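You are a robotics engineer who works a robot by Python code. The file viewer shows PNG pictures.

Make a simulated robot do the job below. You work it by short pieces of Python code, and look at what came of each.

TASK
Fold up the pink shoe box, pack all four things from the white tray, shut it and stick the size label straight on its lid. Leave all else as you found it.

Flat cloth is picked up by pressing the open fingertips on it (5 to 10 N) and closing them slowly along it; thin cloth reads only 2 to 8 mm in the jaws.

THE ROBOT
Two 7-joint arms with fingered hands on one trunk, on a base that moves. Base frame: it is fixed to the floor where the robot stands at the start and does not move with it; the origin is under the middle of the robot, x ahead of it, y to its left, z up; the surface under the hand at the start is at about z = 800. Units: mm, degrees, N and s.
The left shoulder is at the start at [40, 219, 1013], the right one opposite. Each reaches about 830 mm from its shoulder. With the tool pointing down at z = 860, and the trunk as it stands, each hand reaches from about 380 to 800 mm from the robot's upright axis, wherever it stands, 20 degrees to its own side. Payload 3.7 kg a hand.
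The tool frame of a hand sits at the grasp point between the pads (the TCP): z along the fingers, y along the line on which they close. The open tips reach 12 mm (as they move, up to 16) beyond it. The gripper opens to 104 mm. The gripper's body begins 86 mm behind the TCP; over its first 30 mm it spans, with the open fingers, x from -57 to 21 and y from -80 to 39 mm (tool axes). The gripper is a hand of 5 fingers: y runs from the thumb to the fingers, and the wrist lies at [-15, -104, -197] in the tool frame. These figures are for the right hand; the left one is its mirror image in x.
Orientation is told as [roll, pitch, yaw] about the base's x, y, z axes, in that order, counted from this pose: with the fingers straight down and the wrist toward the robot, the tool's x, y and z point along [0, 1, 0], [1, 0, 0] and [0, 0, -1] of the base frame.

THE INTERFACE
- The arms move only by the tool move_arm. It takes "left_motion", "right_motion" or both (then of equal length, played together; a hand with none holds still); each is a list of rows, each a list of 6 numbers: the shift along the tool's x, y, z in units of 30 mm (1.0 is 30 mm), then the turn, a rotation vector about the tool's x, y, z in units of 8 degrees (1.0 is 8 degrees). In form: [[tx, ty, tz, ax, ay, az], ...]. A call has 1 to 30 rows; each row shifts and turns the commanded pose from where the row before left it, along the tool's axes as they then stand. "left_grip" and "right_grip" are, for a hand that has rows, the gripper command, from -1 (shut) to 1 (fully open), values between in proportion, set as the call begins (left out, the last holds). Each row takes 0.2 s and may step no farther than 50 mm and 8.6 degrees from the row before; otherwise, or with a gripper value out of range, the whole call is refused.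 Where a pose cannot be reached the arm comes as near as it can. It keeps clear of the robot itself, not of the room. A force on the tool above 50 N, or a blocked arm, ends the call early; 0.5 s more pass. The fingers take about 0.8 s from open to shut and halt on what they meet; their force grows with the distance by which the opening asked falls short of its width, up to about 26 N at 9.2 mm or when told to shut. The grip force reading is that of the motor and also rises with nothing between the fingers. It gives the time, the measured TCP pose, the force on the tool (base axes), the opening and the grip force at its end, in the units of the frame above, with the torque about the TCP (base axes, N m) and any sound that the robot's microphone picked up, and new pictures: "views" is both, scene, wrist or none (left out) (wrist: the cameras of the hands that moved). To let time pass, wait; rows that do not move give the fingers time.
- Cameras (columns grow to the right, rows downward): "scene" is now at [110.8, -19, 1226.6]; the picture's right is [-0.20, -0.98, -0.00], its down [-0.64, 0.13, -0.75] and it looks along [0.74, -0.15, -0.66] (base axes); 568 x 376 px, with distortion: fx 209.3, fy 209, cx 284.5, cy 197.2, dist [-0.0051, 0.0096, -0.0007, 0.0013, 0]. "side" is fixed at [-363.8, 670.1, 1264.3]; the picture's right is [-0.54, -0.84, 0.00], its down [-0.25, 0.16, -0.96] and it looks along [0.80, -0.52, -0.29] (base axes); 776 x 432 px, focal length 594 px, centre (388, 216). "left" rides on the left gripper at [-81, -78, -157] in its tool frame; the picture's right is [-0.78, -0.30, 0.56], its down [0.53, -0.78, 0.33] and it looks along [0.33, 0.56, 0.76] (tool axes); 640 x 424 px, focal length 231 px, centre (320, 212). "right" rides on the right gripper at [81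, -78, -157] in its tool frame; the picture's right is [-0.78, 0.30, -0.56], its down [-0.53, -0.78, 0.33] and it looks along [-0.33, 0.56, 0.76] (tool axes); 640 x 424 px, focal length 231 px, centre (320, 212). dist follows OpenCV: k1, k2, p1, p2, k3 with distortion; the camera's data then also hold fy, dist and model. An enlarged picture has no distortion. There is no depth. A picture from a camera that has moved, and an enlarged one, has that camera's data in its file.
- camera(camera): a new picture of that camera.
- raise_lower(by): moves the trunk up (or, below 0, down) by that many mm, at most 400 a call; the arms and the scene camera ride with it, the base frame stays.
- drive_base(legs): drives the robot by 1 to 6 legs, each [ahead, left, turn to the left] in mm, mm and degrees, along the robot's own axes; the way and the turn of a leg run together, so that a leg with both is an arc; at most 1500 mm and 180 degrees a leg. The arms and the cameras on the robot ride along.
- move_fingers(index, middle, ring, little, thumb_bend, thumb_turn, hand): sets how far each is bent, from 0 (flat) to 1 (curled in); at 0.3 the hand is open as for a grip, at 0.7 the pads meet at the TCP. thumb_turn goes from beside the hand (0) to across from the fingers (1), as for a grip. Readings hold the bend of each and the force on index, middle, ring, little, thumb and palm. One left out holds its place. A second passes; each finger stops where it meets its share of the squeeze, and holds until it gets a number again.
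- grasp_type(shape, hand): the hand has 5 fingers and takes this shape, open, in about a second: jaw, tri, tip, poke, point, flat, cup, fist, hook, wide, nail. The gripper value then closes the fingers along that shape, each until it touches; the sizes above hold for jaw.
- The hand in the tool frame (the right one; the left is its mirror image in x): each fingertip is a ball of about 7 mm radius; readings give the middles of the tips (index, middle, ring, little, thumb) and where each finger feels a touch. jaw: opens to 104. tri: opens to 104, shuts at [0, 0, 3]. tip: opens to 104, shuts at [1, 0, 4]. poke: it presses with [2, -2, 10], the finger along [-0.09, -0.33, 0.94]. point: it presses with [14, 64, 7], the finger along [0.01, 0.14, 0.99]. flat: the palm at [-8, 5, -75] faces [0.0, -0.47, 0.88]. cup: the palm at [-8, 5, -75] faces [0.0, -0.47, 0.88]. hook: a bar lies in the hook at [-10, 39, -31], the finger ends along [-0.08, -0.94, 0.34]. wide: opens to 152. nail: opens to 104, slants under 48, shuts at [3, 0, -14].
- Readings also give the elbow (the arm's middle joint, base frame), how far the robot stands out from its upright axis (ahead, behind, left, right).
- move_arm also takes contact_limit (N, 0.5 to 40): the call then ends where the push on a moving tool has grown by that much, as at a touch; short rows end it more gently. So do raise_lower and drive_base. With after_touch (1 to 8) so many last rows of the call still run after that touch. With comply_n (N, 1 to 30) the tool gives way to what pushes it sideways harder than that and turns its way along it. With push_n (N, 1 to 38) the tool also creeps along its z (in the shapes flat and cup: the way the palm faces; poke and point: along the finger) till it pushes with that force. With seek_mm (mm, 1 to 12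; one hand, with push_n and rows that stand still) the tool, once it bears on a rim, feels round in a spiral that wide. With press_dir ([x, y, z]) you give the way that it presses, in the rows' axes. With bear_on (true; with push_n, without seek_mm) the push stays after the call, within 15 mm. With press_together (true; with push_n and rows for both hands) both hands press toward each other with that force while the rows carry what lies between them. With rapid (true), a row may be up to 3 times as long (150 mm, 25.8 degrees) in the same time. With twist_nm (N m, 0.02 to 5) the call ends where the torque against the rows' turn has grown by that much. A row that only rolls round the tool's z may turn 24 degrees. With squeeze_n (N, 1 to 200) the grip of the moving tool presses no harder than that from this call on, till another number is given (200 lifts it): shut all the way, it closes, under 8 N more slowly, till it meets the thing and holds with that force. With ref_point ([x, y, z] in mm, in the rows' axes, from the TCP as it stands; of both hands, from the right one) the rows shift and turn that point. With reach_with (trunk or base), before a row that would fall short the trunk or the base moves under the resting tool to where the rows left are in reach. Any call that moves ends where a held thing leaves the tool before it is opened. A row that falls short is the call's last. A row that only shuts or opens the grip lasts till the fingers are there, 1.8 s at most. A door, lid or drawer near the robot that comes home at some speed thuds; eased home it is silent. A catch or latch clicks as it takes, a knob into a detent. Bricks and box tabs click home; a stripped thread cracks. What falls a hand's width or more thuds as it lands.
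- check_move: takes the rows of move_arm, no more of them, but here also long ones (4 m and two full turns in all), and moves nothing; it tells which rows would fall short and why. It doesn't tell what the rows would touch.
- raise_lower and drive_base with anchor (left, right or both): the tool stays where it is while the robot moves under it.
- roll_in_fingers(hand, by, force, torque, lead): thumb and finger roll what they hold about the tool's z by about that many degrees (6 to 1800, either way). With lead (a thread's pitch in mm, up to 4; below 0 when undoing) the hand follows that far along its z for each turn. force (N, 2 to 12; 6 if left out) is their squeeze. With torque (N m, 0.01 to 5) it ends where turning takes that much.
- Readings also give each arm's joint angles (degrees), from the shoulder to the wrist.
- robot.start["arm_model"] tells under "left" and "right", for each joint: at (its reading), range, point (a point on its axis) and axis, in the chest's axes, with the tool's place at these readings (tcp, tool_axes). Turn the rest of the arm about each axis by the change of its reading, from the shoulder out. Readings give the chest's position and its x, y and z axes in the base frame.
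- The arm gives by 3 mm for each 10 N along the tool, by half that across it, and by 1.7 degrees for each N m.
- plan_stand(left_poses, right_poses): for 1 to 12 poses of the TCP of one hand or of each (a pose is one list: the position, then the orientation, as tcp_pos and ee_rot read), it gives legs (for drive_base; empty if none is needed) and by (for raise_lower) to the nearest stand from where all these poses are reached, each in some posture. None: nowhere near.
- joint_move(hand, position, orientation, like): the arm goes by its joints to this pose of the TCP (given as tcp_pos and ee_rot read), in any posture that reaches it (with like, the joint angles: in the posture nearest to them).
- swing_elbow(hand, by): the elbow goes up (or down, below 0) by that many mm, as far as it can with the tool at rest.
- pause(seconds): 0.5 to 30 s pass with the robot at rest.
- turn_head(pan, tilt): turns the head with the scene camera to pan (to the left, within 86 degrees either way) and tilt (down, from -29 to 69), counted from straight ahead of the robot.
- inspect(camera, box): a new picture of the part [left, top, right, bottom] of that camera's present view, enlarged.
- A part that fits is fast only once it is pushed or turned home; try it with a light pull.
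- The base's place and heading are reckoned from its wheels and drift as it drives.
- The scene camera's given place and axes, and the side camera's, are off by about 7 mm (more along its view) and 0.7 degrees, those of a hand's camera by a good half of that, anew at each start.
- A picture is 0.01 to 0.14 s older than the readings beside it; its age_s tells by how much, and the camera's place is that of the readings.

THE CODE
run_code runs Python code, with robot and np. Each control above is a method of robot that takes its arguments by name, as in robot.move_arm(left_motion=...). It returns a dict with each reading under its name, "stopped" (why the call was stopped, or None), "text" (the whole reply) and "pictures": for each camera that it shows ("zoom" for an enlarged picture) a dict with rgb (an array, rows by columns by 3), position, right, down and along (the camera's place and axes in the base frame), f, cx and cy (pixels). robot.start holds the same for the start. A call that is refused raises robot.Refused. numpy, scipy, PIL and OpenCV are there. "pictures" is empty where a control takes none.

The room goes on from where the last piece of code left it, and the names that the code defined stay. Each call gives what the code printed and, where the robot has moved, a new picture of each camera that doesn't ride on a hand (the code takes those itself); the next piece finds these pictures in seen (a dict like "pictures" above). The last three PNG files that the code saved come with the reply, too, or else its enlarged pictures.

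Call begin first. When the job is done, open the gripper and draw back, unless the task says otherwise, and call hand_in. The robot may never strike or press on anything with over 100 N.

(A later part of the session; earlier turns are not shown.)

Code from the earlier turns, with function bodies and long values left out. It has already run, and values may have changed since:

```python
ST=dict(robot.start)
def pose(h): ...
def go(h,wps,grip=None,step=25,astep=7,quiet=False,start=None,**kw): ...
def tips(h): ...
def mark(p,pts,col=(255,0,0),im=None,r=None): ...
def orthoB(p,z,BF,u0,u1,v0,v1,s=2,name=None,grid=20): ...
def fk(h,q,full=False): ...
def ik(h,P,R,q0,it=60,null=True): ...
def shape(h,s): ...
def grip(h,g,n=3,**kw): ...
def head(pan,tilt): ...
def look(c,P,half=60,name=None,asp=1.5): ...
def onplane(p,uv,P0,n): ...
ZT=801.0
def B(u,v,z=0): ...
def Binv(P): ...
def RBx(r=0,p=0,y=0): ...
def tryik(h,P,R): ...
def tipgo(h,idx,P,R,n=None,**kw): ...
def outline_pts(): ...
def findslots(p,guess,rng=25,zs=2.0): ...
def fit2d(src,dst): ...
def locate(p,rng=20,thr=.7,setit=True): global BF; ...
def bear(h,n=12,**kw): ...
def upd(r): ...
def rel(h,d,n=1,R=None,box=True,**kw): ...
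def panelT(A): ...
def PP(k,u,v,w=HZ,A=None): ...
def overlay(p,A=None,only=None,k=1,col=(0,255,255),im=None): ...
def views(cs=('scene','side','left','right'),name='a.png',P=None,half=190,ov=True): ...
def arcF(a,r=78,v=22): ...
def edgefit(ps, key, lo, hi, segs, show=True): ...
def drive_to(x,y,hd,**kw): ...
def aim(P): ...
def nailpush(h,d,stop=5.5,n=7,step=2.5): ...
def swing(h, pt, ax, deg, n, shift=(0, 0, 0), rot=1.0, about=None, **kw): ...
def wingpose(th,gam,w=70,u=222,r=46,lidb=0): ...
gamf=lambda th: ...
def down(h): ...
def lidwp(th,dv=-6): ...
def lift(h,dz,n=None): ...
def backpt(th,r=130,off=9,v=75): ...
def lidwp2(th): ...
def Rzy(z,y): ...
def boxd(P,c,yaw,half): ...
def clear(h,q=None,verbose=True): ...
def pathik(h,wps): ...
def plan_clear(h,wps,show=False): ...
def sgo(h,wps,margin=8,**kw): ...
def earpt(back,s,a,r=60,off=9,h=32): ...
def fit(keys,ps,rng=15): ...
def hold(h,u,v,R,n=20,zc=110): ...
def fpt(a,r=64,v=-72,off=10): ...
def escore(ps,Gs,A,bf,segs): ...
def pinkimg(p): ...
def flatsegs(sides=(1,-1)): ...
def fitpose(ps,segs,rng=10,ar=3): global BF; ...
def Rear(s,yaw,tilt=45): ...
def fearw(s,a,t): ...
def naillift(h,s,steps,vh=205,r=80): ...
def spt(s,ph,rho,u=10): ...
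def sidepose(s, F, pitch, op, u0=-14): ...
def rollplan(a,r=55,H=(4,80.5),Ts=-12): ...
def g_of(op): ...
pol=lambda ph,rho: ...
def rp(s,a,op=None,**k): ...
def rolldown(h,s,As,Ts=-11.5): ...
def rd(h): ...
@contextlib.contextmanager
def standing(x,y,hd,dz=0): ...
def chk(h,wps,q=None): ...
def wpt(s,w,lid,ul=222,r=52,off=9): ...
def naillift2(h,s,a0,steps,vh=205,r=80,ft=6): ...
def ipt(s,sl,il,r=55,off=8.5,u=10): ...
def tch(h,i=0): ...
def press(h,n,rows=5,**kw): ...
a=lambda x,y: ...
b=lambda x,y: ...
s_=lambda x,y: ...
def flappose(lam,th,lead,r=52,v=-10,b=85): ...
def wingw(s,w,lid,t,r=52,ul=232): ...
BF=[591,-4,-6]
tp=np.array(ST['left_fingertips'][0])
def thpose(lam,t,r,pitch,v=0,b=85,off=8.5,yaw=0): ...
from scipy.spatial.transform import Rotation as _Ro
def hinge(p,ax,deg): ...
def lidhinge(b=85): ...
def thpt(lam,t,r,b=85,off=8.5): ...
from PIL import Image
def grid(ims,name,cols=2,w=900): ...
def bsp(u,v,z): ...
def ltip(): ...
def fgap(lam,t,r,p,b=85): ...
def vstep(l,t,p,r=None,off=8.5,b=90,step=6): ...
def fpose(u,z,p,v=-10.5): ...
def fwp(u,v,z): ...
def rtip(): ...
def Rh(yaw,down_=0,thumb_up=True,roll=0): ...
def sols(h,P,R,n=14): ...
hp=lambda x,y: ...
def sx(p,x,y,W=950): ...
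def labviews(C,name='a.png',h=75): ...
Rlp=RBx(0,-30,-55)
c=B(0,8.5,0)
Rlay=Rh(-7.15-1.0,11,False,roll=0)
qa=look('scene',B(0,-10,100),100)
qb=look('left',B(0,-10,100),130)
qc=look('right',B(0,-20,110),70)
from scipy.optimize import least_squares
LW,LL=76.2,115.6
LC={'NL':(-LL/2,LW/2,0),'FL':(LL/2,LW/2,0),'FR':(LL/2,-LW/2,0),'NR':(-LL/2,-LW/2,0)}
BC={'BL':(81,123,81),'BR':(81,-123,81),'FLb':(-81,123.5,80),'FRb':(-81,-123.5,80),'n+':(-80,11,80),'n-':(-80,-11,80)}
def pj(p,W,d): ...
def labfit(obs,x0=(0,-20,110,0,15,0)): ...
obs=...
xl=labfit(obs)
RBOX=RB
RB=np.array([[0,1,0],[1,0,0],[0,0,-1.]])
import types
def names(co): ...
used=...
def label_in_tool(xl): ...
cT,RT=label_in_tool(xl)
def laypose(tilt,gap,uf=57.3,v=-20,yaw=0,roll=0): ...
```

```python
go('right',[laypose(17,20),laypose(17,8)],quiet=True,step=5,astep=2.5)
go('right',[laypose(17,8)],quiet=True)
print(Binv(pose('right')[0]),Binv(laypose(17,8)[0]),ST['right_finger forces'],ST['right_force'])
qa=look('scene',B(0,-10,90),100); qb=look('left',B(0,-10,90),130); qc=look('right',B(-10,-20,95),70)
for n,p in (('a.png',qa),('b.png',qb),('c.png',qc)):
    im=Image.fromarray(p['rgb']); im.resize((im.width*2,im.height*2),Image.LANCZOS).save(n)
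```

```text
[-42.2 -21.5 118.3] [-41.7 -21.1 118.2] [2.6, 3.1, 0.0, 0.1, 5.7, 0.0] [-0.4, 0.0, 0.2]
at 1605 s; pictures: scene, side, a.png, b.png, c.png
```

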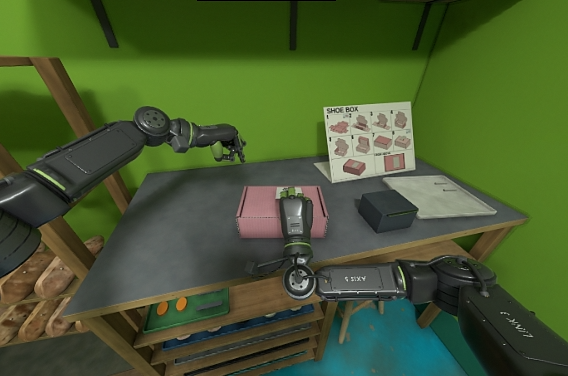

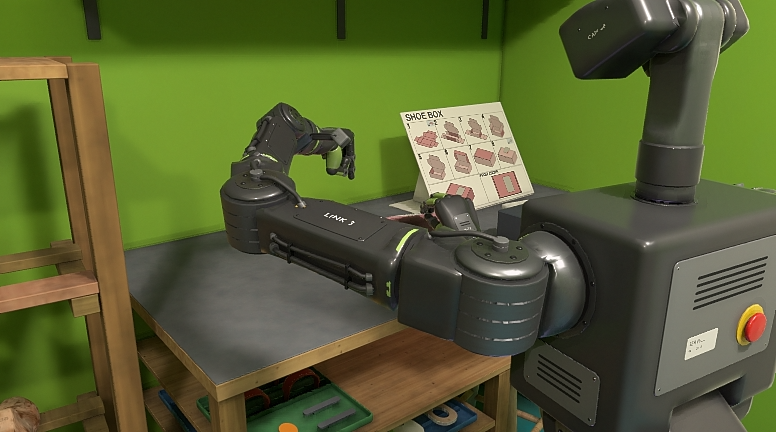

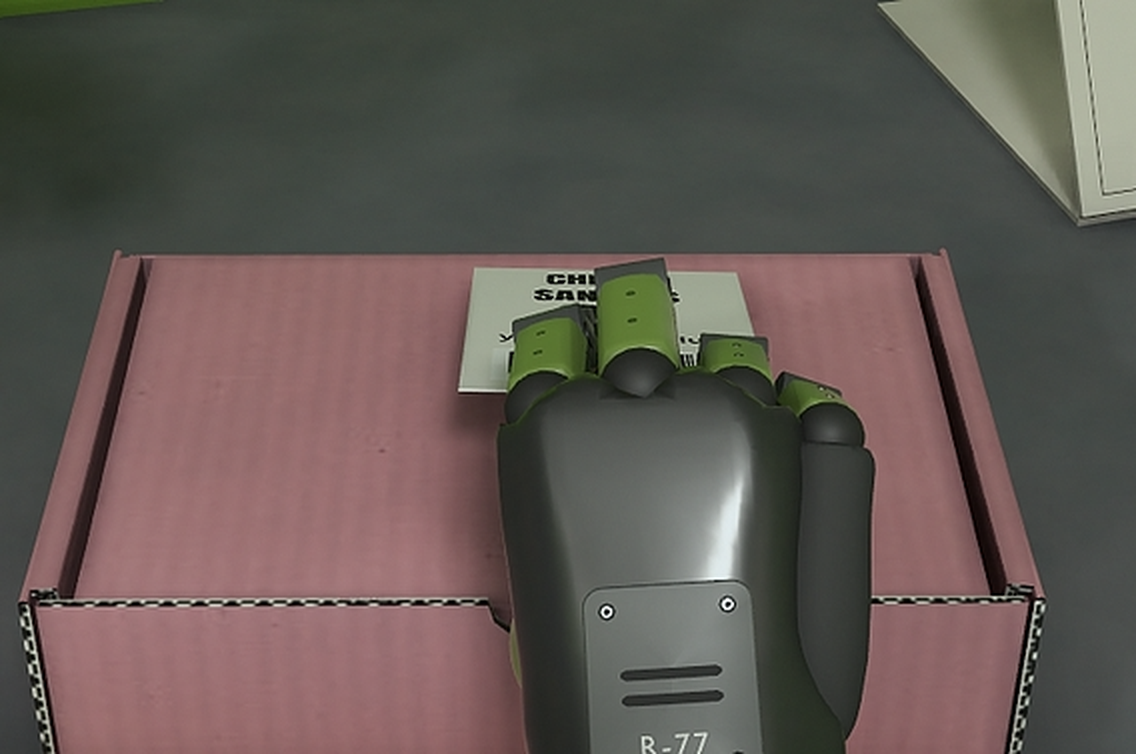

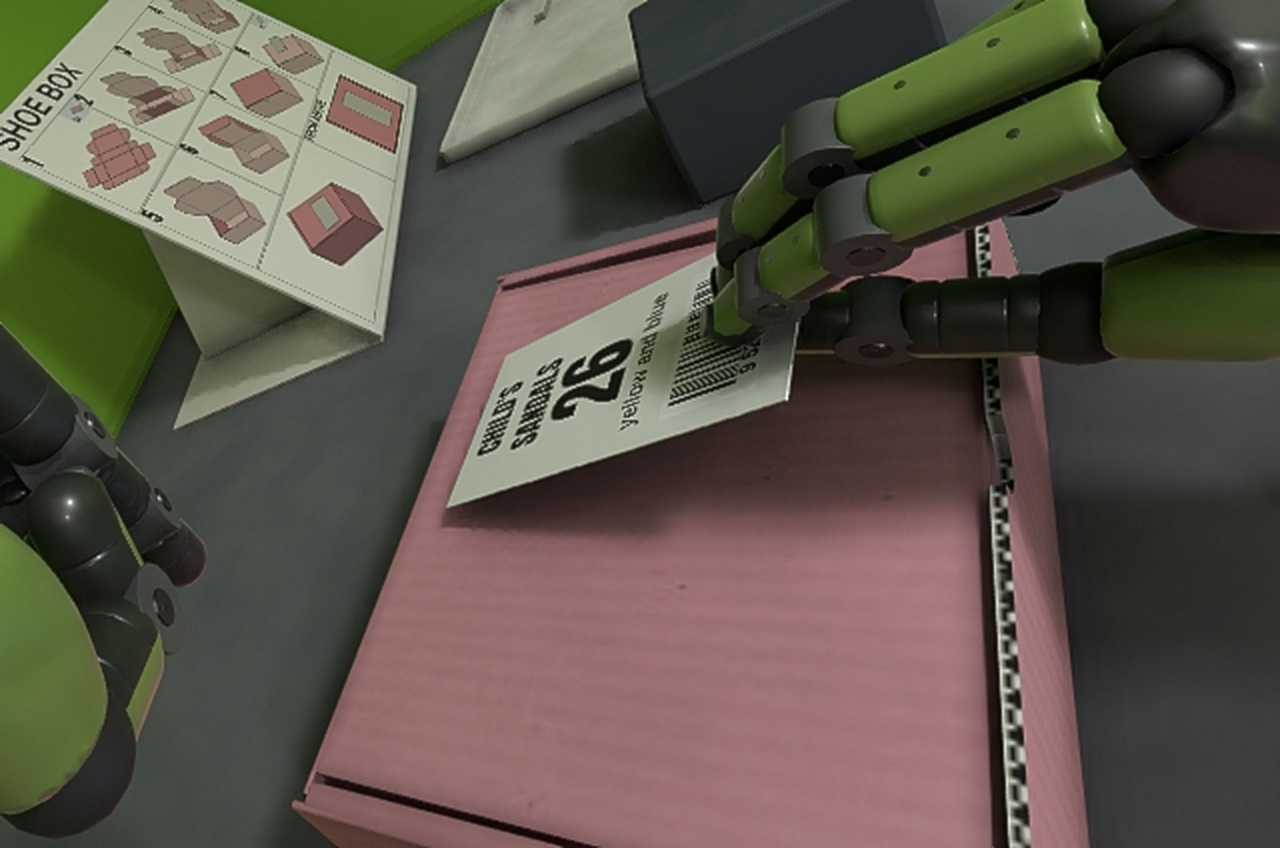

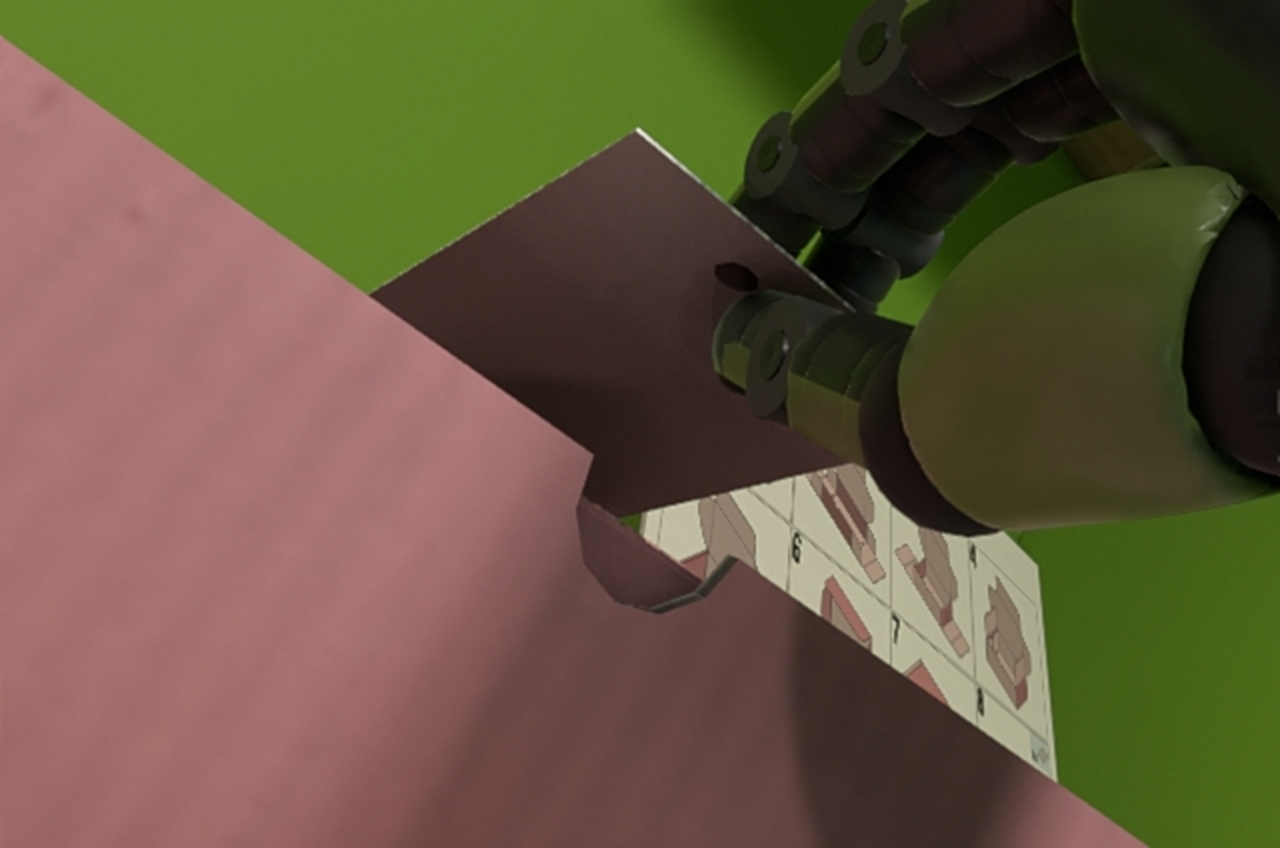

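```python
obs=[(qa,{'BL':(118,251),'BR':(944,250),'FLb':(20,603),'FRb':(1045,599),'n+':(490,601),'NL':(458,392),'FL':(474,267),'FR':(736,273)}),
     (qb,{'BL':(293,804),'BR':(498,278),'n+':(1000,487),'n-':(993,414),'NL':(788,400),'FL':(446,507),'FR':(504,357)}),
     (qc,{'n+':(594,455),'n-':(732,555),'NL':(638,129)})]
xl=labfit(obs)
cT2,RT2=label_in_tool(xl); print(cT2,cT,np.degrees(_Ro.from_matrix(RT.T@RT2).as_rotvec()))
```

```text
0 BL [ 0.  -0.3]; 0 BR [-0.9 -0.5]; 0 FLb [0.  0.8]; 0 FRb [-0.6  0.7]; 0 n+ [-0.6  0.1]; 0 NL [ 0.1 -0.2]; 0 FL [-0.1  0.1]; 0 FR [ 0.4 -0.1]; 1 BL [ 0.3 -1.3]; 1 BR [-0.4  0.5]; 1 n+ [-0.4 -0.8]; 1 n- [0.6 0.1]; 1 NL [ 0.2 -0. ]; 1 FL [-0.5  0.4]; 1 FR [ 0.2 -0.1]; 2 n+ [-0.4 -0.1]; 2 n- [0.6 0.3]; 2 NL [-0. -0.]; 
label centre [  2.5 -20.9 105.1] rpy [ 1.  17.  -0.7]
{'NL': [-52.2, 17.8, 122.6], 'FL': [58.4, 16.5, 88.8], 'FR': [57.1, -59.7, 87.6], 'NR': [-53.4, -58.4, 121.3]}
[[ 0.   0.2 -0.  -2.1  0.6 -1.1]
 [-0.3  0.1 -0.1 -3.8 -0.1  3.2]
 [ 0.1  0.1  0.2 -4.4 -1.7  1.9]]
[ 3.7 -3.5 46.3] [ 3.8 -3.5 45.4] [ 1.4  0.1 -0.2]
at 1605 s; pictures: none, as the robot has not moved
```

```python
cT,RT=cT2,RT2
tp=np.array(ST['left_fingertips'][0],float)
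Rlp=RBx(0,-28,-62)
def lp(u,v,z): return (B(u,v,z)-Rlp@tp,Rlp)
chk('left',[('h',lp(46,20,140)),('p',lp(46,-20,90))])
go('right',[laypose(16,4)],quiet=True,step=3,astep=2)
go('left',[lp(46,30,145),lp(46,-20,118)],quiet=True,step=12)
print(ltip(),Binv(pose('right')[0]),Binv(laypose(16,4)[0]),ST['right_finger forces'],ST['left_finger forces'])
qa=look('scene',B(0,-10,90),100); qb=look('left',B(0,-10,90),130); qc=look('right',B(-10,-20,95),70)
for n,p in (('a.png',qa),('b.png',qb),('c.png',qc)):
    im=Image.fromarray(p['rgb']); im.resize((im.width*2,im.height*2),Image.LANCZOS).save(n)
```

```text
h [ 79  11 -47  50  94 -60 -42] 0.0 0.0 sh-wr 571 (113, 'upper', 'table')
  p [ 73   5 -42  49  85 -58 -43] 0.0 0.0 sh-wr 571 (80, 'upper', 'table')
[ 48.3 -21.9 118.4] [-41.2 -21.7 113.3] [-43.1 -21.1 112.6] [2.5, 3.2, 0.0, 0.0, 5.7, 0.0] [0.0, 0.0, 0.0, 0.1, 0.0, 0.0]
at 1609 s; pictures: scene, side, a.png, b.png, c.png
```

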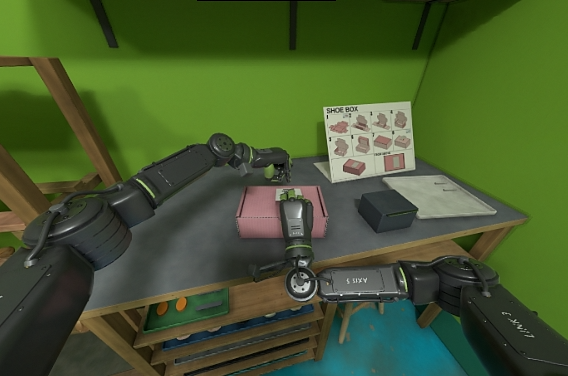

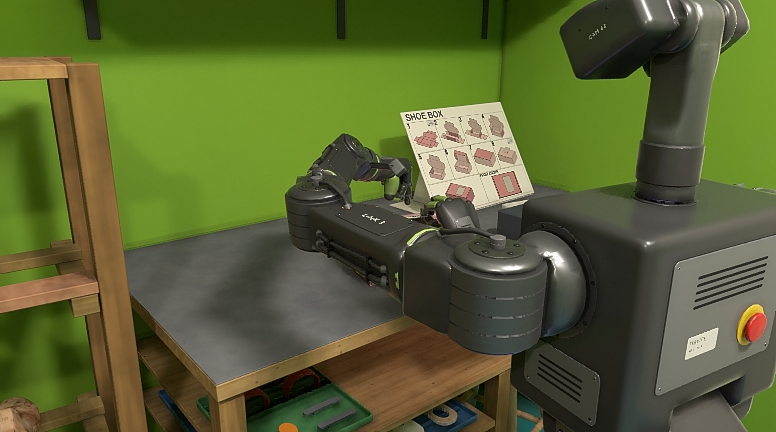

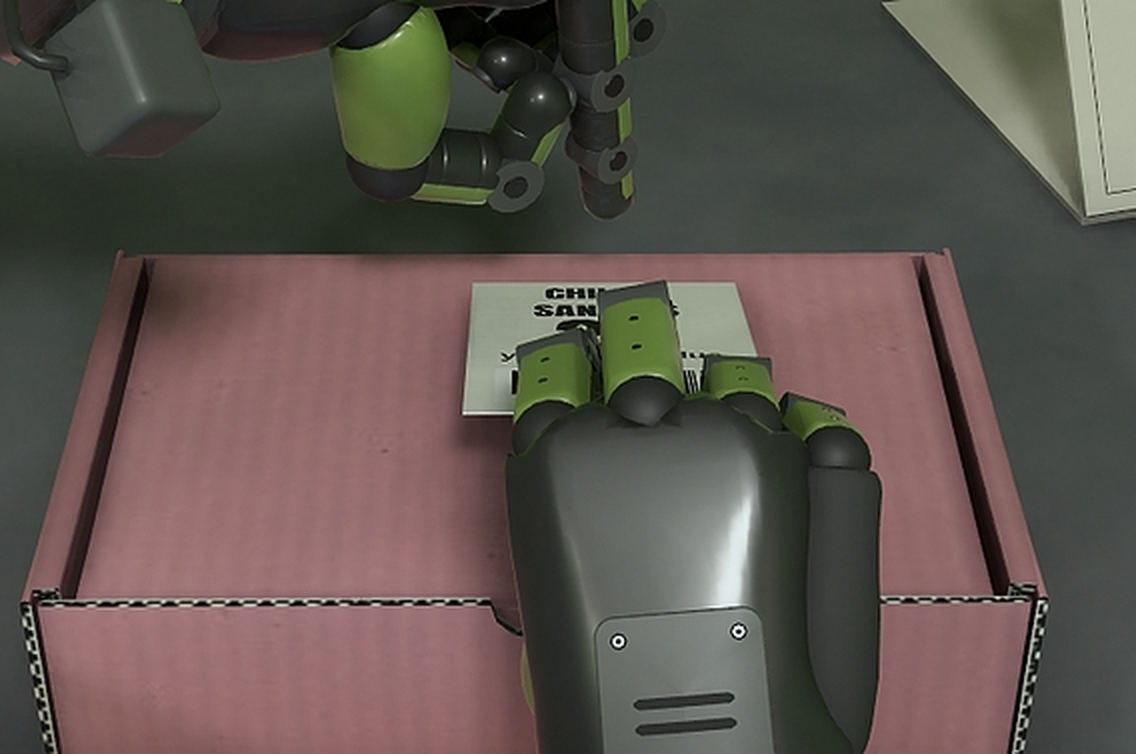

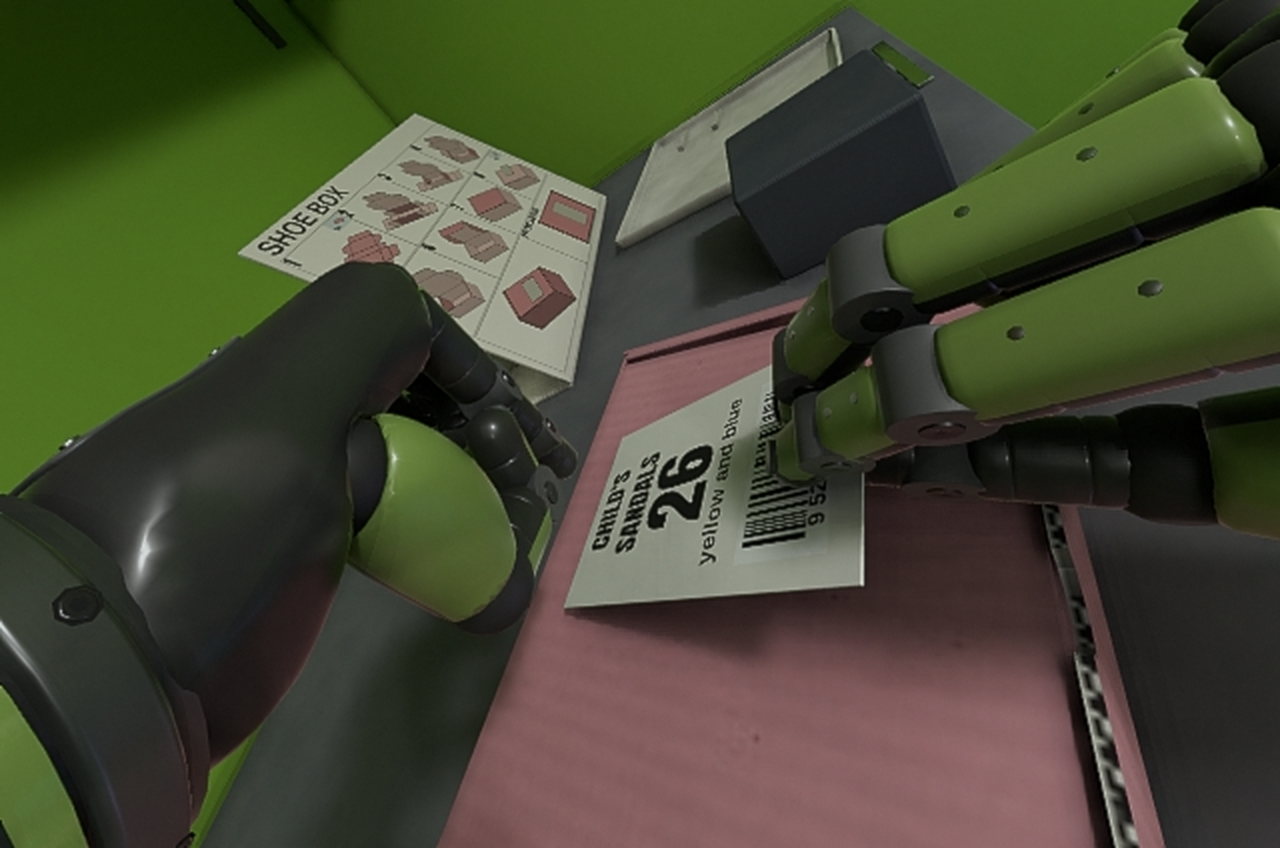

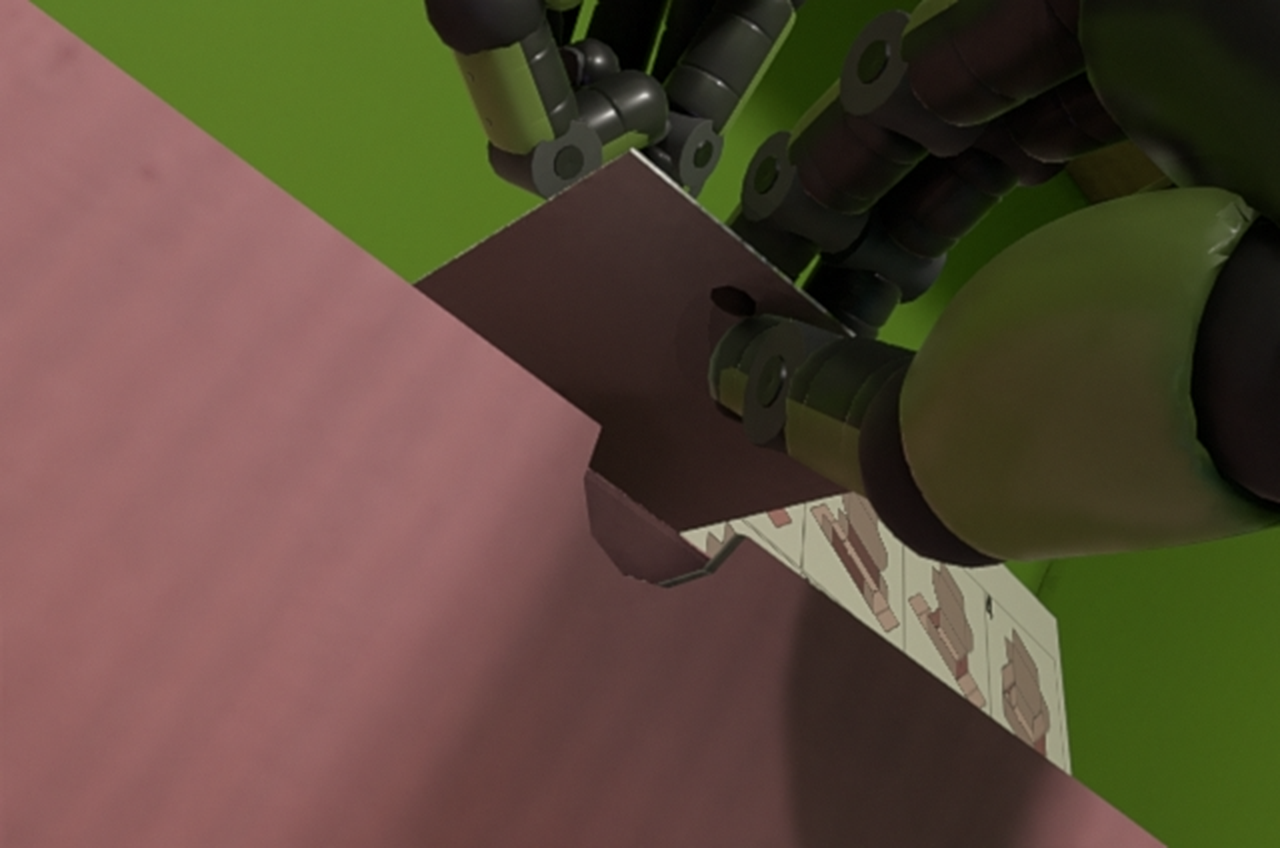

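```python
go('right',[laypose(16,-0.5)],quiet=True,step=2,astep=2)
upd(robot.pause(seconds=0.5))
print(Binv(pose('right')[0]),Binv(laypose(16,-0.5)[0]),ST['right_finger forces'],ST['right_force'])
Rlp=RBx(0,-25,-62)
go('left',[lp(45,-19,102)],quiet=True,step=6); go('left',[lp(45,-19,97)],quiet=True,step=3)
print(ltip(),ST['left_finger forces'])
qa=look('scene',B(0,-10,90),100); qb=look('left',B(20,-20,90),70)
o=orthoB(qa,ZT+81,BF,20,100,-140,140,5)
grid([qa['rgb'],qb['rgb'],o],'a.png',2,950)
```

```text
[-45.5 -21.1 107.7] [-43.1 -21.1 108.1] [2.5, 3.2, 0.0, 0.0, 5.6, 0.0] [-0.5, -0.1, 0.2]
[ 45.9 -20.6  95.8] [0.0, 0.1, 0.1, 0.0, 0.1, 0.0]
at 1613 s; pictures: scene, side, a.png
```

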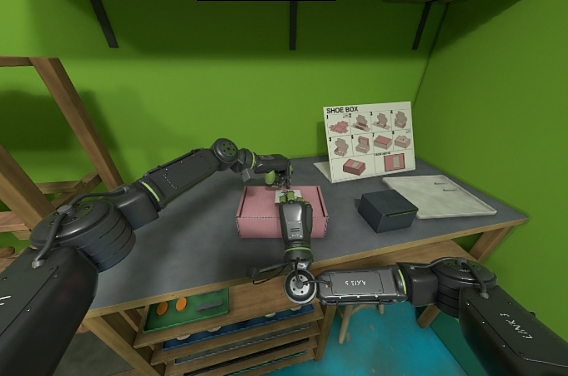

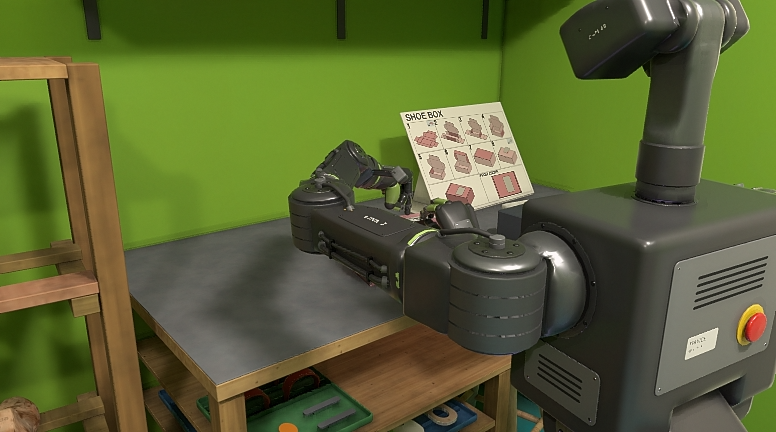

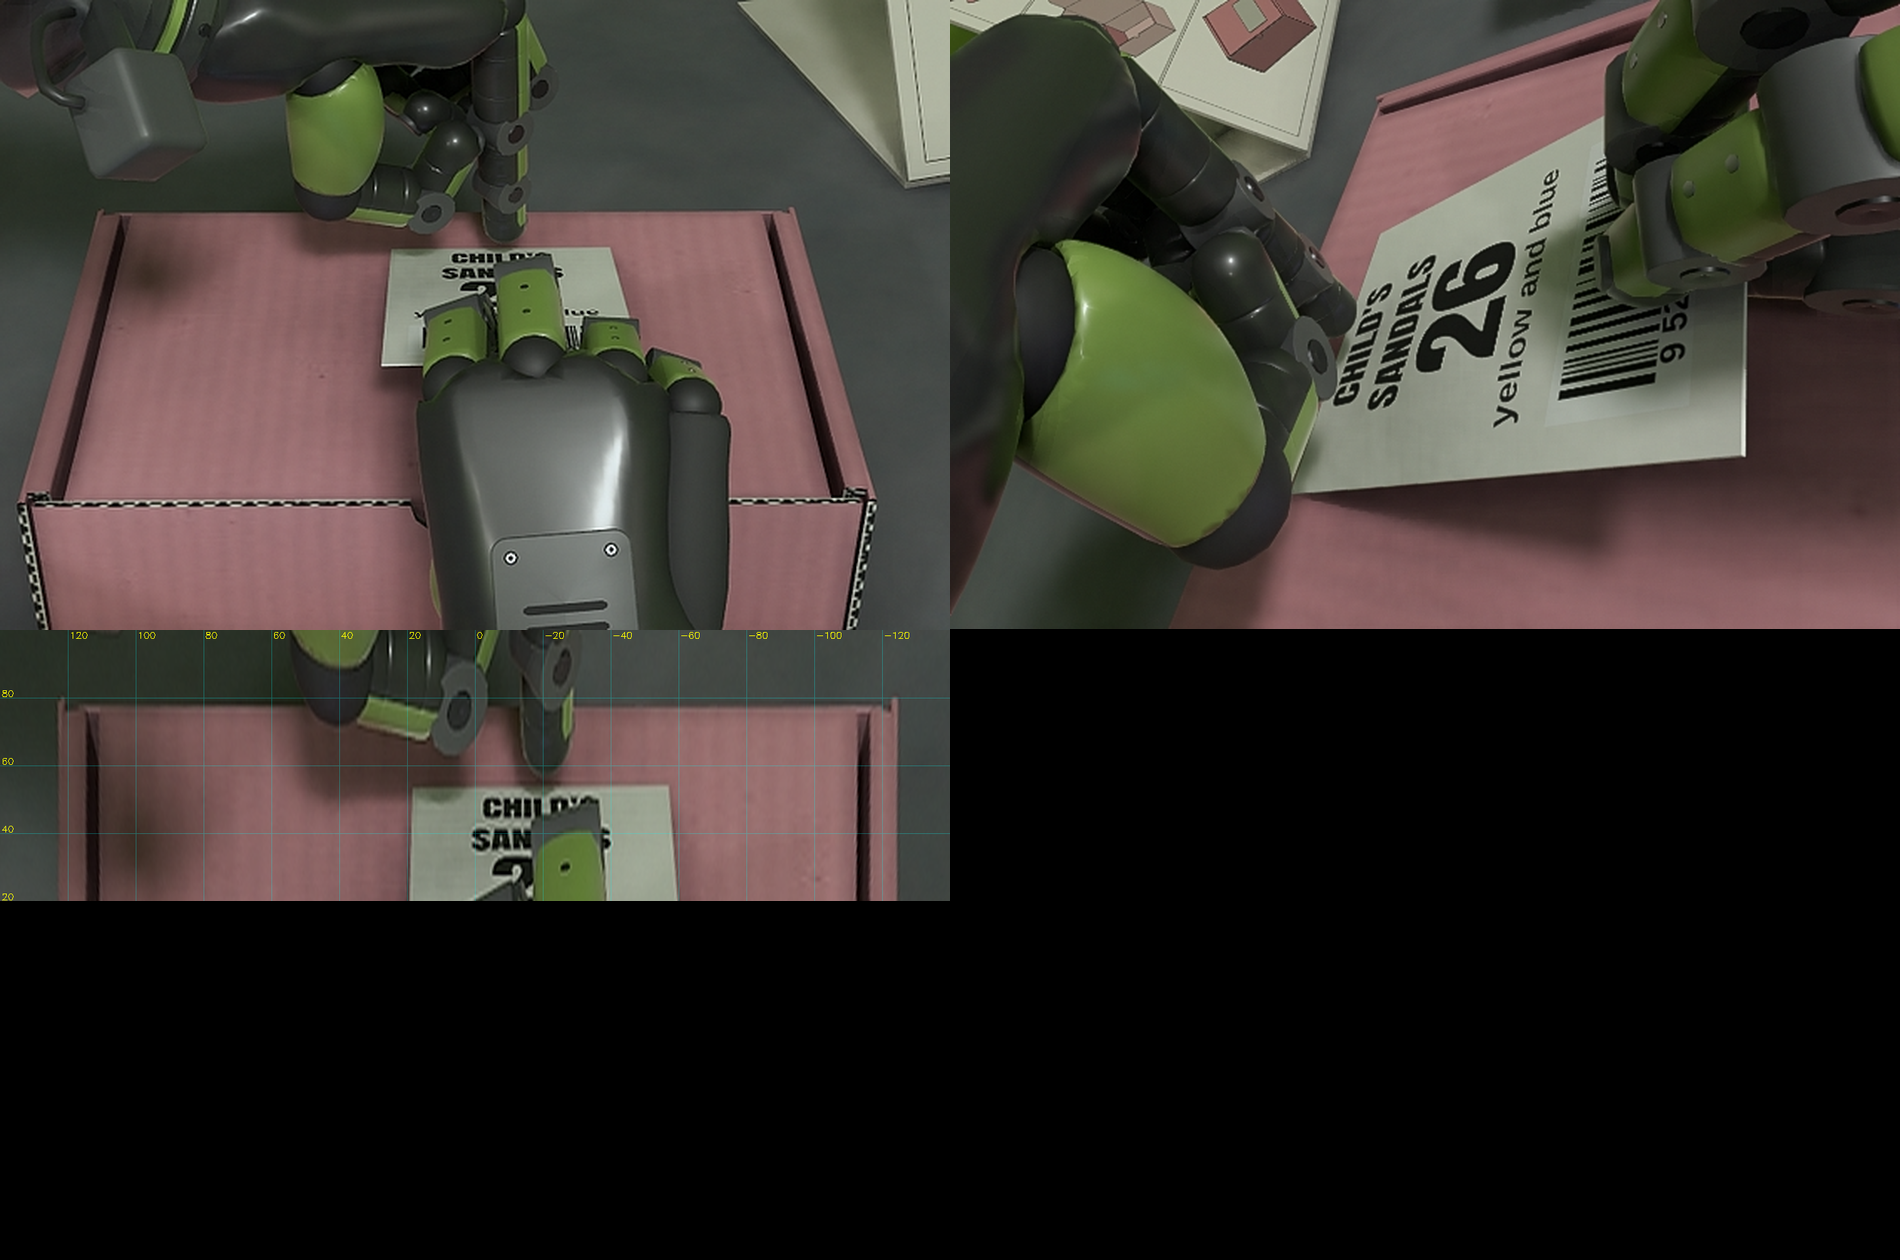

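```python
P,R=pose('right')
du=B(1,0,0)-B(0,0,0)
go('right',[(P+2.6*du+np.array([0,0,0.5]),laypose(16,0)[1])],quiet=True,step=1)
upd(robot.pause(seconds=0.5))
print(Binv(pose('right')[0]),ST['right_finger forces'],ST['right_force'])
qa=look('scene',B(20,-10,85),95); qb=look('left',B(20,-20,90),70)
o=orthoB(qa,ZT+81,BF,20,100,-140,140,6.5)
grid([o,qb['rgb']],'a.png',1,1500)
```

```text
[-42.4 -21.4 108.9] [2.5, 3.4, 0.1, 0.0, 5.9, 0.0] [-0.5, -0.1, 0.1]
at 1614 s; pictures: scene, side, a.png
```

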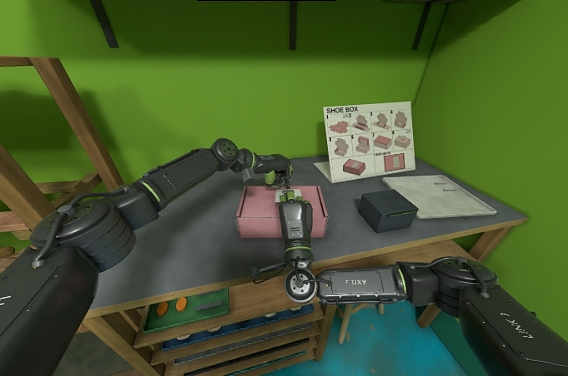

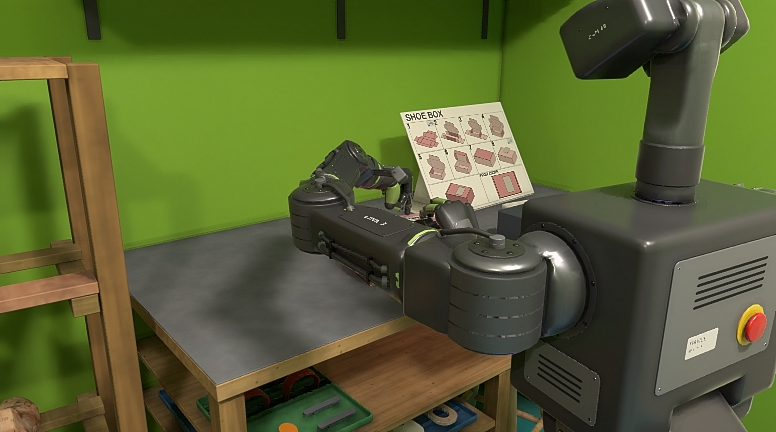

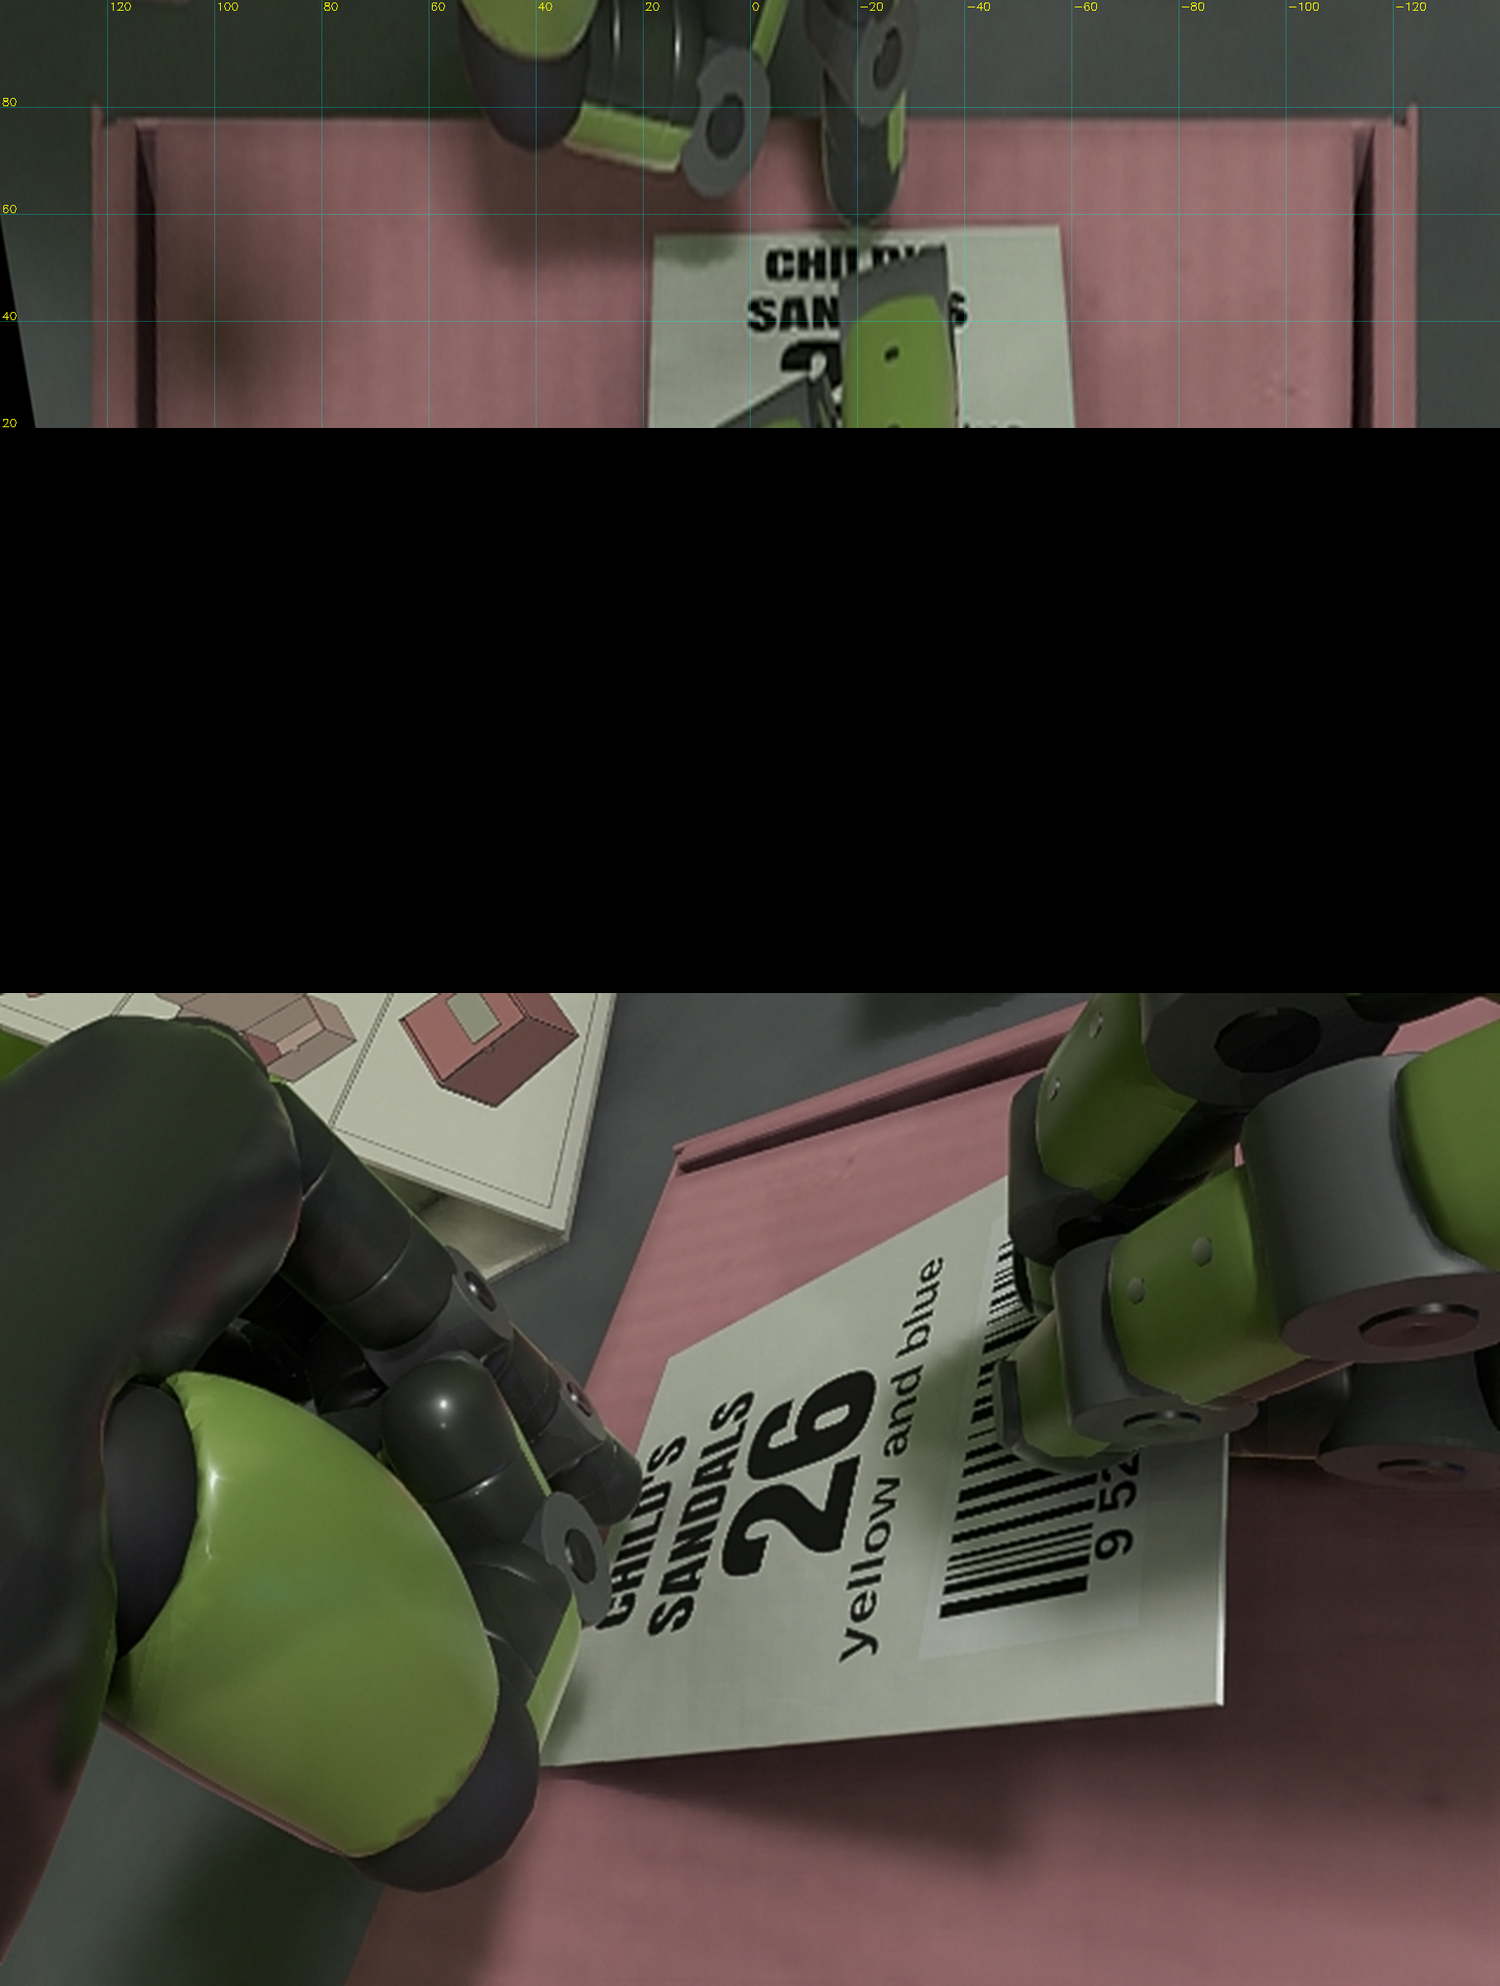

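```python
for z in (93.5,92,90.5,89,87.5):
    go('left',[lp(45,-19.5,z)],quiet=True,step=1.5); print(ltip(),ST['left_finger forces'],ST['left_force'],ST['right_finger forces'])
    if ST['left_finger forces'][0]>1.0: break
qa=look('scene',B(20,-10,85),95); qb=look('left',B(20,-20,90),70)
o=orthoB(qa,ZT+81,BF,-20,100,-140,140,6.5)
o.save('b.png') if isinstance(o,Image.Image) else Image.fromarray(o).save('b.png')
Image.fromarray(qb['rgb']).resize((1280,848)).save('c.png')
```

```text
[ 44.  -18.5  93.3] [0.0, 0.0, 0.0, 0.0, 0.0, 0.0] [1.0, 0.2, -0.3] [2.4, 3.4, 0.1, 0.0, 5.9, 0.0]
[ 45.5 -20.5  92. ] [0.0, 0.0, 0.0, 0.0, 0.1, 0.0] [1.1, 0.0, -1.6] [2.5, 3.4, 0.0, 0.1, 5.9, 0.0]
[ 44.9 -19.1  91.1] [0.0, 0.0, 0.0, 0.1, 0.1, 0.1] [-0.2, -0.2, 0.6] [2.5, 3.2, 0.0, 0.0, 6.0, 0.0]
[ 46.2 -20.4  89.4] [0.9, 0.1, 0.0, 0.1, 0.0, 0.0] [0.3, 0.7, 1.8] [2.8, 3.0, 0.0, 0.0, 5.9, 0.0]
[ 46.1 -19.8  88. ] [2.8, 0.0, 0.0, 0.0, 0.0, 0.1] [0.2, 0.2, 3.0] [2.7, 2.9, 0.0, 0.0, 6.1, 0.0]
at 1618 s; pictures: scene, side, b.png, c.png
```

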